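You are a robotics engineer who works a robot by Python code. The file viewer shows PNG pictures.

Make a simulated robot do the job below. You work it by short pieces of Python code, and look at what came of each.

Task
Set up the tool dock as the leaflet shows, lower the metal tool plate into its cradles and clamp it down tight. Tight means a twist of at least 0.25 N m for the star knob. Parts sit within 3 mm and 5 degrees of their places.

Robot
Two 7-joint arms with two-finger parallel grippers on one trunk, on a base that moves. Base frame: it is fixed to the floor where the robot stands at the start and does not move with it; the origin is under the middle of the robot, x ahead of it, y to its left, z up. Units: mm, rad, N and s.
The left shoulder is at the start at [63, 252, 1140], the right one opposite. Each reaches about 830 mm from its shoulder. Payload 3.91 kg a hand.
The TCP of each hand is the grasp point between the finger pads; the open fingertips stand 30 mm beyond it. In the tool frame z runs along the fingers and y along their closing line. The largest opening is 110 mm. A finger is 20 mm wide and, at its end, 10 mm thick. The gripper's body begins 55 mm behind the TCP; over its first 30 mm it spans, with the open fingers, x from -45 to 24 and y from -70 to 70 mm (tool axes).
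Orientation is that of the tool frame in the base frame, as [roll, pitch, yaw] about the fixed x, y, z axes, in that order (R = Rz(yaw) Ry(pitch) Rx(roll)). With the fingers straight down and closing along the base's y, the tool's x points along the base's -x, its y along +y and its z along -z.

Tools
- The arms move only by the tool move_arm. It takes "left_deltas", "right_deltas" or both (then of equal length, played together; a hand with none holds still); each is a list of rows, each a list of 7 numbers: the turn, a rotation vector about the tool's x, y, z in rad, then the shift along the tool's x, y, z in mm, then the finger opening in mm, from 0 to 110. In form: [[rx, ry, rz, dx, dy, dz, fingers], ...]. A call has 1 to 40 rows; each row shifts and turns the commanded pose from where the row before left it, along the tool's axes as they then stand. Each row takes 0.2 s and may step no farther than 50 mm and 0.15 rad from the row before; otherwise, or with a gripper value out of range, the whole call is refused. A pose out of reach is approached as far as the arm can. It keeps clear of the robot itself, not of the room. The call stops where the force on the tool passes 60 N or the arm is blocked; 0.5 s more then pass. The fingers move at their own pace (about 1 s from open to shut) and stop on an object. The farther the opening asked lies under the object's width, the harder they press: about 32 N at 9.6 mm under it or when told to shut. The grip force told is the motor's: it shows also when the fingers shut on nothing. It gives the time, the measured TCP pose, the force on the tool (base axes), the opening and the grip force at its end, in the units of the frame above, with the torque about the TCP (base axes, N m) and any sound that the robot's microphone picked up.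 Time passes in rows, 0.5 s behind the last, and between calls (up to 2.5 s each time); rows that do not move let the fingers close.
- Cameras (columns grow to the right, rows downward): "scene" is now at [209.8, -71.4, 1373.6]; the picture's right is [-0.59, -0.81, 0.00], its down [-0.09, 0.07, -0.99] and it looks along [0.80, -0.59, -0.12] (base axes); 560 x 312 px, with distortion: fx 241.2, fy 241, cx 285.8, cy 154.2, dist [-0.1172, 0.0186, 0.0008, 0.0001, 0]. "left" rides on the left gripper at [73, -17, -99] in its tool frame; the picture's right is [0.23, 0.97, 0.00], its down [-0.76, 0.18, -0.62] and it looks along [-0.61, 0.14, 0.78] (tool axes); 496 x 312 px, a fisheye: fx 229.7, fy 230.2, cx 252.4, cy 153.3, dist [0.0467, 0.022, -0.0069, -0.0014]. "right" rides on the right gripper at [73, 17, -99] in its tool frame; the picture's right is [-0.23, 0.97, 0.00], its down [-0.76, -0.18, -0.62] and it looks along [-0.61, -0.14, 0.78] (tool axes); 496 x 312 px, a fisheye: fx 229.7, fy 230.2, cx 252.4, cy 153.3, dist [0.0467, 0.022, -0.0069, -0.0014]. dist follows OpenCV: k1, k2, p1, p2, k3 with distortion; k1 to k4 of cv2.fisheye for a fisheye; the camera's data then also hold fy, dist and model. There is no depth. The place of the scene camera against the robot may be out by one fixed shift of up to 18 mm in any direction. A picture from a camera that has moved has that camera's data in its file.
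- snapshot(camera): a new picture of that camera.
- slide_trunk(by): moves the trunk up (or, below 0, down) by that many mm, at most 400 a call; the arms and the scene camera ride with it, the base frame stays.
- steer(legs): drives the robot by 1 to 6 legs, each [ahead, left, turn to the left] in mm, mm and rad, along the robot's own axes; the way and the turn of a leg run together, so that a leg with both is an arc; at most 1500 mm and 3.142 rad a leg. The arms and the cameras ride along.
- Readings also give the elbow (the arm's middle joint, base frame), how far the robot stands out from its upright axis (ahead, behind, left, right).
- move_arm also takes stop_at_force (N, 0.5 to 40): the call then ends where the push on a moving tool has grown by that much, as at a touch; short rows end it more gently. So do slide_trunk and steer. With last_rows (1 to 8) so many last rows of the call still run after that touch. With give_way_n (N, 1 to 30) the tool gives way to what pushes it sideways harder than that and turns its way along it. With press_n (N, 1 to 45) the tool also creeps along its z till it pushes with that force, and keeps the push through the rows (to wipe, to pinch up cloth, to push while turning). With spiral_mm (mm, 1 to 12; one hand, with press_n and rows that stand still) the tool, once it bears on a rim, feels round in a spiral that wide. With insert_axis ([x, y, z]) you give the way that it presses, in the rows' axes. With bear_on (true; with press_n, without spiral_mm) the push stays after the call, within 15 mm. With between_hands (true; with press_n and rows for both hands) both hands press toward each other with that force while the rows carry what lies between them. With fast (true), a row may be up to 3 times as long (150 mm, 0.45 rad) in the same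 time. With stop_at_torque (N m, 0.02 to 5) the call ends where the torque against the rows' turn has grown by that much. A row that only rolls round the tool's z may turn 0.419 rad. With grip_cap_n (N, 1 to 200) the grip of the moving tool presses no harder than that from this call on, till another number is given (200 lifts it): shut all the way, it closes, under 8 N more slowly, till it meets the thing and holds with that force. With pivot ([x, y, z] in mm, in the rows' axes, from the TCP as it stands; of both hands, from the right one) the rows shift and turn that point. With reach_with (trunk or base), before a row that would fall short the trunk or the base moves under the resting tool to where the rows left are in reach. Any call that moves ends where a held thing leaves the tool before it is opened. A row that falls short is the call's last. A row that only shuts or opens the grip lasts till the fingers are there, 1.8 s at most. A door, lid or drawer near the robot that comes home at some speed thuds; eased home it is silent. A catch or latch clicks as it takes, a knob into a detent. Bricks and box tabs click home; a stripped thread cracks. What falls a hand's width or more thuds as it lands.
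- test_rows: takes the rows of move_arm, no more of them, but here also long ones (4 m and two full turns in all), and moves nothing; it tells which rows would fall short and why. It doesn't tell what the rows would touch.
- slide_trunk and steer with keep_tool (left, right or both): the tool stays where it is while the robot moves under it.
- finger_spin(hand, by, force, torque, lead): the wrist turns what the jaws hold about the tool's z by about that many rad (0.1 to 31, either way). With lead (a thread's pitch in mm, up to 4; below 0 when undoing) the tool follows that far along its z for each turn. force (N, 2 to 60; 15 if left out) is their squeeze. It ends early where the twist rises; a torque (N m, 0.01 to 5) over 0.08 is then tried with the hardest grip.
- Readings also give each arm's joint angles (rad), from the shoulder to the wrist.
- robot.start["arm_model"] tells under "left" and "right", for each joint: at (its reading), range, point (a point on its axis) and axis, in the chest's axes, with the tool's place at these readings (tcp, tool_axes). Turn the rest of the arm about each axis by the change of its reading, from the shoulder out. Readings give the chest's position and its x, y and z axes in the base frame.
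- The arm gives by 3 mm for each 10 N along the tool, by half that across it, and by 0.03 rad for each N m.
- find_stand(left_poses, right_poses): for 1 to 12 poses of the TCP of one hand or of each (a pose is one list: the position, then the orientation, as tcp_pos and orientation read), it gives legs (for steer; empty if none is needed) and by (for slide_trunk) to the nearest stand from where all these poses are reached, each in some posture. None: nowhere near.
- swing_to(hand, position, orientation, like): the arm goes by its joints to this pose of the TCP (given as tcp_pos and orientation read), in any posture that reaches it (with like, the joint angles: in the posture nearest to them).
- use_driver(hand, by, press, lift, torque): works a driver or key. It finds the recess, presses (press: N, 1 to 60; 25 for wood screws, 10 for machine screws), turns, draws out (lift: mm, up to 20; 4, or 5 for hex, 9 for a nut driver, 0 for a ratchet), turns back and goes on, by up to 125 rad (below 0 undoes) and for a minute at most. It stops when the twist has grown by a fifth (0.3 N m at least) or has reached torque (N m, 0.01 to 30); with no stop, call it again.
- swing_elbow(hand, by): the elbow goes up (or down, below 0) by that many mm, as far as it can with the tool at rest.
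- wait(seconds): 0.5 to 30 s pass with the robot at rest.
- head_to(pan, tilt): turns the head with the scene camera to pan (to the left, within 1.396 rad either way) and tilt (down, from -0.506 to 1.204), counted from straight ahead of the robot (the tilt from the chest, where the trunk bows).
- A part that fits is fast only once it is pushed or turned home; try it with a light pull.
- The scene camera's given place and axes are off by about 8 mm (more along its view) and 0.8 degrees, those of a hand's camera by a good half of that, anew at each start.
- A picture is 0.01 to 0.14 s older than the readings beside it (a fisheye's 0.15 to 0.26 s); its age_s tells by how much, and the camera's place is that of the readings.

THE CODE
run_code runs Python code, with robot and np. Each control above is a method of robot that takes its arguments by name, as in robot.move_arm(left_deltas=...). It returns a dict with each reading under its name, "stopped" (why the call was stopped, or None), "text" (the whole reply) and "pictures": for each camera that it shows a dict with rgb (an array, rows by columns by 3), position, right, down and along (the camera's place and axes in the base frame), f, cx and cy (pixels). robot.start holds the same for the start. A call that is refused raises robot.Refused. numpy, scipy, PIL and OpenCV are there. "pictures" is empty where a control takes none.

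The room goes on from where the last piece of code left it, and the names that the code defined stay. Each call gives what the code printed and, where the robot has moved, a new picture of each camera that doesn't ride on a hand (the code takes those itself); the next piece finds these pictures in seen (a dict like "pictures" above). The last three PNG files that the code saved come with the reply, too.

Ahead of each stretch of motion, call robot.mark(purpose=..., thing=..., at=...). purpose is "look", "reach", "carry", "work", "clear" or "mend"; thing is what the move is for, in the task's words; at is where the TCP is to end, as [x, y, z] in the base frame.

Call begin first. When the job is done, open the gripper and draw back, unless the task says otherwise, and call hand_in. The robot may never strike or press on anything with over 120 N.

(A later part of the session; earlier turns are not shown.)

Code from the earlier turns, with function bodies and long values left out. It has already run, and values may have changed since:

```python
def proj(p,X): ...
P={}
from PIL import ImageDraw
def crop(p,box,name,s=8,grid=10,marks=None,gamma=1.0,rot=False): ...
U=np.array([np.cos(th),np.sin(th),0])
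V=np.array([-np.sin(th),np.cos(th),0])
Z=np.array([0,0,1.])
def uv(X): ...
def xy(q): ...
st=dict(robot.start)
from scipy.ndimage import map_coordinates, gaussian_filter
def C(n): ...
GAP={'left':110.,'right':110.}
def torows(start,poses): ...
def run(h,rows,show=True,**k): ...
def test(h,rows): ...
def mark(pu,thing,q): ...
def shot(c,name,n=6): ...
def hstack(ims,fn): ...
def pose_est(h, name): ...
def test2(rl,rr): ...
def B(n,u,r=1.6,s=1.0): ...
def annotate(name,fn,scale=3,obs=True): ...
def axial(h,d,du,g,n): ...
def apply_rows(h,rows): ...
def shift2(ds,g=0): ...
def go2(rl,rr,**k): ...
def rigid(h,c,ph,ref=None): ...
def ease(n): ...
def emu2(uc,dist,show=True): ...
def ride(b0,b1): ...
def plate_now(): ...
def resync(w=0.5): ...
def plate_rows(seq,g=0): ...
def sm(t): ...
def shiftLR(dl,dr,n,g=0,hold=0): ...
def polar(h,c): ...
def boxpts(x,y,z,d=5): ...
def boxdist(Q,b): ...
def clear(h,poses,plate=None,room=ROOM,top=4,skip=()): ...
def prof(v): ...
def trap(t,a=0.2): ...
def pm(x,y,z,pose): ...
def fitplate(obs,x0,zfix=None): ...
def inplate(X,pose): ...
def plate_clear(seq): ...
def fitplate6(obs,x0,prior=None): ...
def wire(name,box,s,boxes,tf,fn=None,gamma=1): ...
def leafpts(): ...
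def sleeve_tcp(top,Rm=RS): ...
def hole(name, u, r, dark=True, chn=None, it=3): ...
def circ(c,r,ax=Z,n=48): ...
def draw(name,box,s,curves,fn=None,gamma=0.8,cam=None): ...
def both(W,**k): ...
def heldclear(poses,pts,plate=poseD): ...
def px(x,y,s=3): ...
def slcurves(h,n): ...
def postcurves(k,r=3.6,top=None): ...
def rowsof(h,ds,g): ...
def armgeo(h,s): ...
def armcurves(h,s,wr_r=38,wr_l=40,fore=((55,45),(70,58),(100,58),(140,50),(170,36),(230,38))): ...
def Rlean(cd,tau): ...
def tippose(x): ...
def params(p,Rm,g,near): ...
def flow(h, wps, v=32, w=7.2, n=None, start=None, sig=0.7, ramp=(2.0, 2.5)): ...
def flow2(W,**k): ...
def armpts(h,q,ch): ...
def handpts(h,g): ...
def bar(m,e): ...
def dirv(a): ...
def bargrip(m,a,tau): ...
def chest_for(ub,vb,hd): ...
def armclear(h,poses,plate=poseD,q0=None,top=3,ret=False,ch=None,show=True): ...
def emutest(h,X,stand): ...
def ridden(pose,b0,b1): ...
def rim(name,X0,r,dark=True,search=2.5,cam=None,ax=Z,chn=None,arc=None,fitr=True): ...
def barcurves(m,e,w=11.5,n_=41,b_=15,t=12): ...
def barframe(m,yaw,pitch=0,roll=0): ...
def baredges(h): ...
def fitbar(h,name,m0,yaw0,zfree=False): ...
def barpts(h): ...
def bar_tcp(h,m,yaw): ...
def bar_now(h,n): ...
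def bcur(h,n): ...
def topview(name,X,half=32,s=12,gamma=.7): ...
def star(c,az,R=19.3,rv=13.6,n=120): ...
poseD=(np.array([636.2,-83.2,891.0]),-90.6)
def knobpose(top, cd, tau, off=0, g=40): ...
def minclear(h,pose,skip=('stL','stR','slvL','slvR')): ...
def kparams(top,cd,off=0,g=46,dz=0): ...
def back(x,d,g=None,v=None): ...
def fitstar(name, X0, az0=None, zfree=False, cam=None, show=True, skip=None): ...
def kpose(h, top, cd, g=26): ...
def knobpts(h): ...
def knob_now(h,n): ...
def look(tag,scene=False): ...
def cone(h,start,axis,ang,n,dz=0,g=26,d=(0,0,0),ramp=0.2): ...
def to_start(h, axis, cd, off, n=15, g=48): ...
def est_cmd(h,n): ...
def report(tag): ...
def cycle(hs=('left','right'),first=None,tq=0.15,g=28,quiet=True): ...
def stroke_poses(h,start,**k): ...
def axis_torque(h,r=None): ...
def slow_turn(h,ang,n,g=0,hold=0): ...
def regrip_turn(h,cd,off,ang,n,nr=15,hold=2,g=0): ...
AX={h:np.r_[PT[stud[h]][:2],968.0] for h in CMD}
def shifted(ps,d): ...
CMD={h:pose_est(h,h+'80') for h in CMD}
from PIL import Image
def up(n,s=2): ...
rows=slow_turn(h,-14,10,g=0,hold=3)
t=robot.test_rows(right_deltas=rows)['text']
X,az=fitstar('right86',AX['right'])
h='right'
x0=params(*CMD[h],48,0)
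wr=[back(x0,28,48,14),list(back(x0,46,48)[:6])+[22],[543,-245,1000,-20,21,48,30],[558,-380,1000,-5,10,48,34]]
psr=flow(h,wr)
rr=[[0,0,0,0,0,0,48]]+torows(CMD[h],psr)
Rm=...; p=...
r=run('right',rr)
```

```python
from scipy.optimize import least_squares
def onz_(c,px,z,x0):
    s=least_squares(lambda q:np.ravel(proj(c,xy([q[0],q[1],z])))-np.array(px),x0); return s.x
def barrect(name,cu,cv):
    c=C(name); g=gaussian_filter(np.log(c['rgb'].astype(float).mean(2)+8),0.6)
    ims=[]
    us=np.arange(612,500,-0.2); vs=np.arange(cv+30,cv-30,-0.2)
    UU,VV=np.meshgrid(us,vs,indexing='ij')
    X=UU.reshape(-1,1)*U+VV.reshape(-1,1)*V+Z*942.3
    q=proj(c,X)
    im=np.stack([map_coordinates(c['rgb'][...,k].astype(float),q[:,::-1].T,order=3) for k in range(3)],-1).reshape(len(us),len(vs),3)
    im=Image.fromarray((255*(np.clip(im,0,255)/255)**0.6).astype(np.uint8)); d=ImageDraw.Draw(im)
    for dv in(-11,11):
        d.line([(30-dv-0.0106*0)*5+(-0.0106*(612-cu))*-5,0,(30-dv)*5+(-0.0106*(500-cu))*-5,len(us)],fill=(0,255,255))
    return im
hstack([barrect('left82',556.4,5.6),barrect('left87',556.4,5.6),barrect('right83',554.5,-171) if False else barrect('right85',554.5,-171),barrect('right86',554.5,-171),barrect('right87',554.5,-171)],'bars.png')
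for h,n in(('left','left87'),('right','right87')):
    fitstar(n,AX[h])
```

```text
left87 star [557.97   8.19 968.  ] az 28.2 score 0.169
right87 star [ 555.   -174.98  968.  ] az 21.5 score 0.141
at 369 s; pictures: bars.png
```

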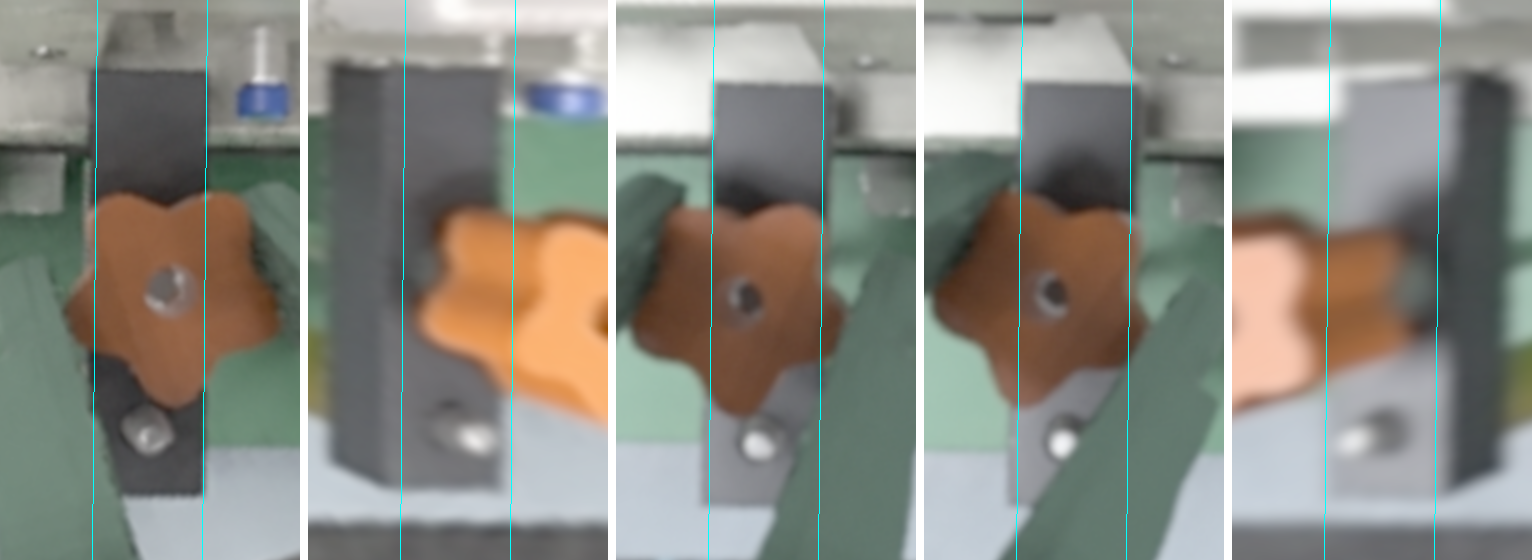

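Request:
hand_in()

```text
Handed in.
```

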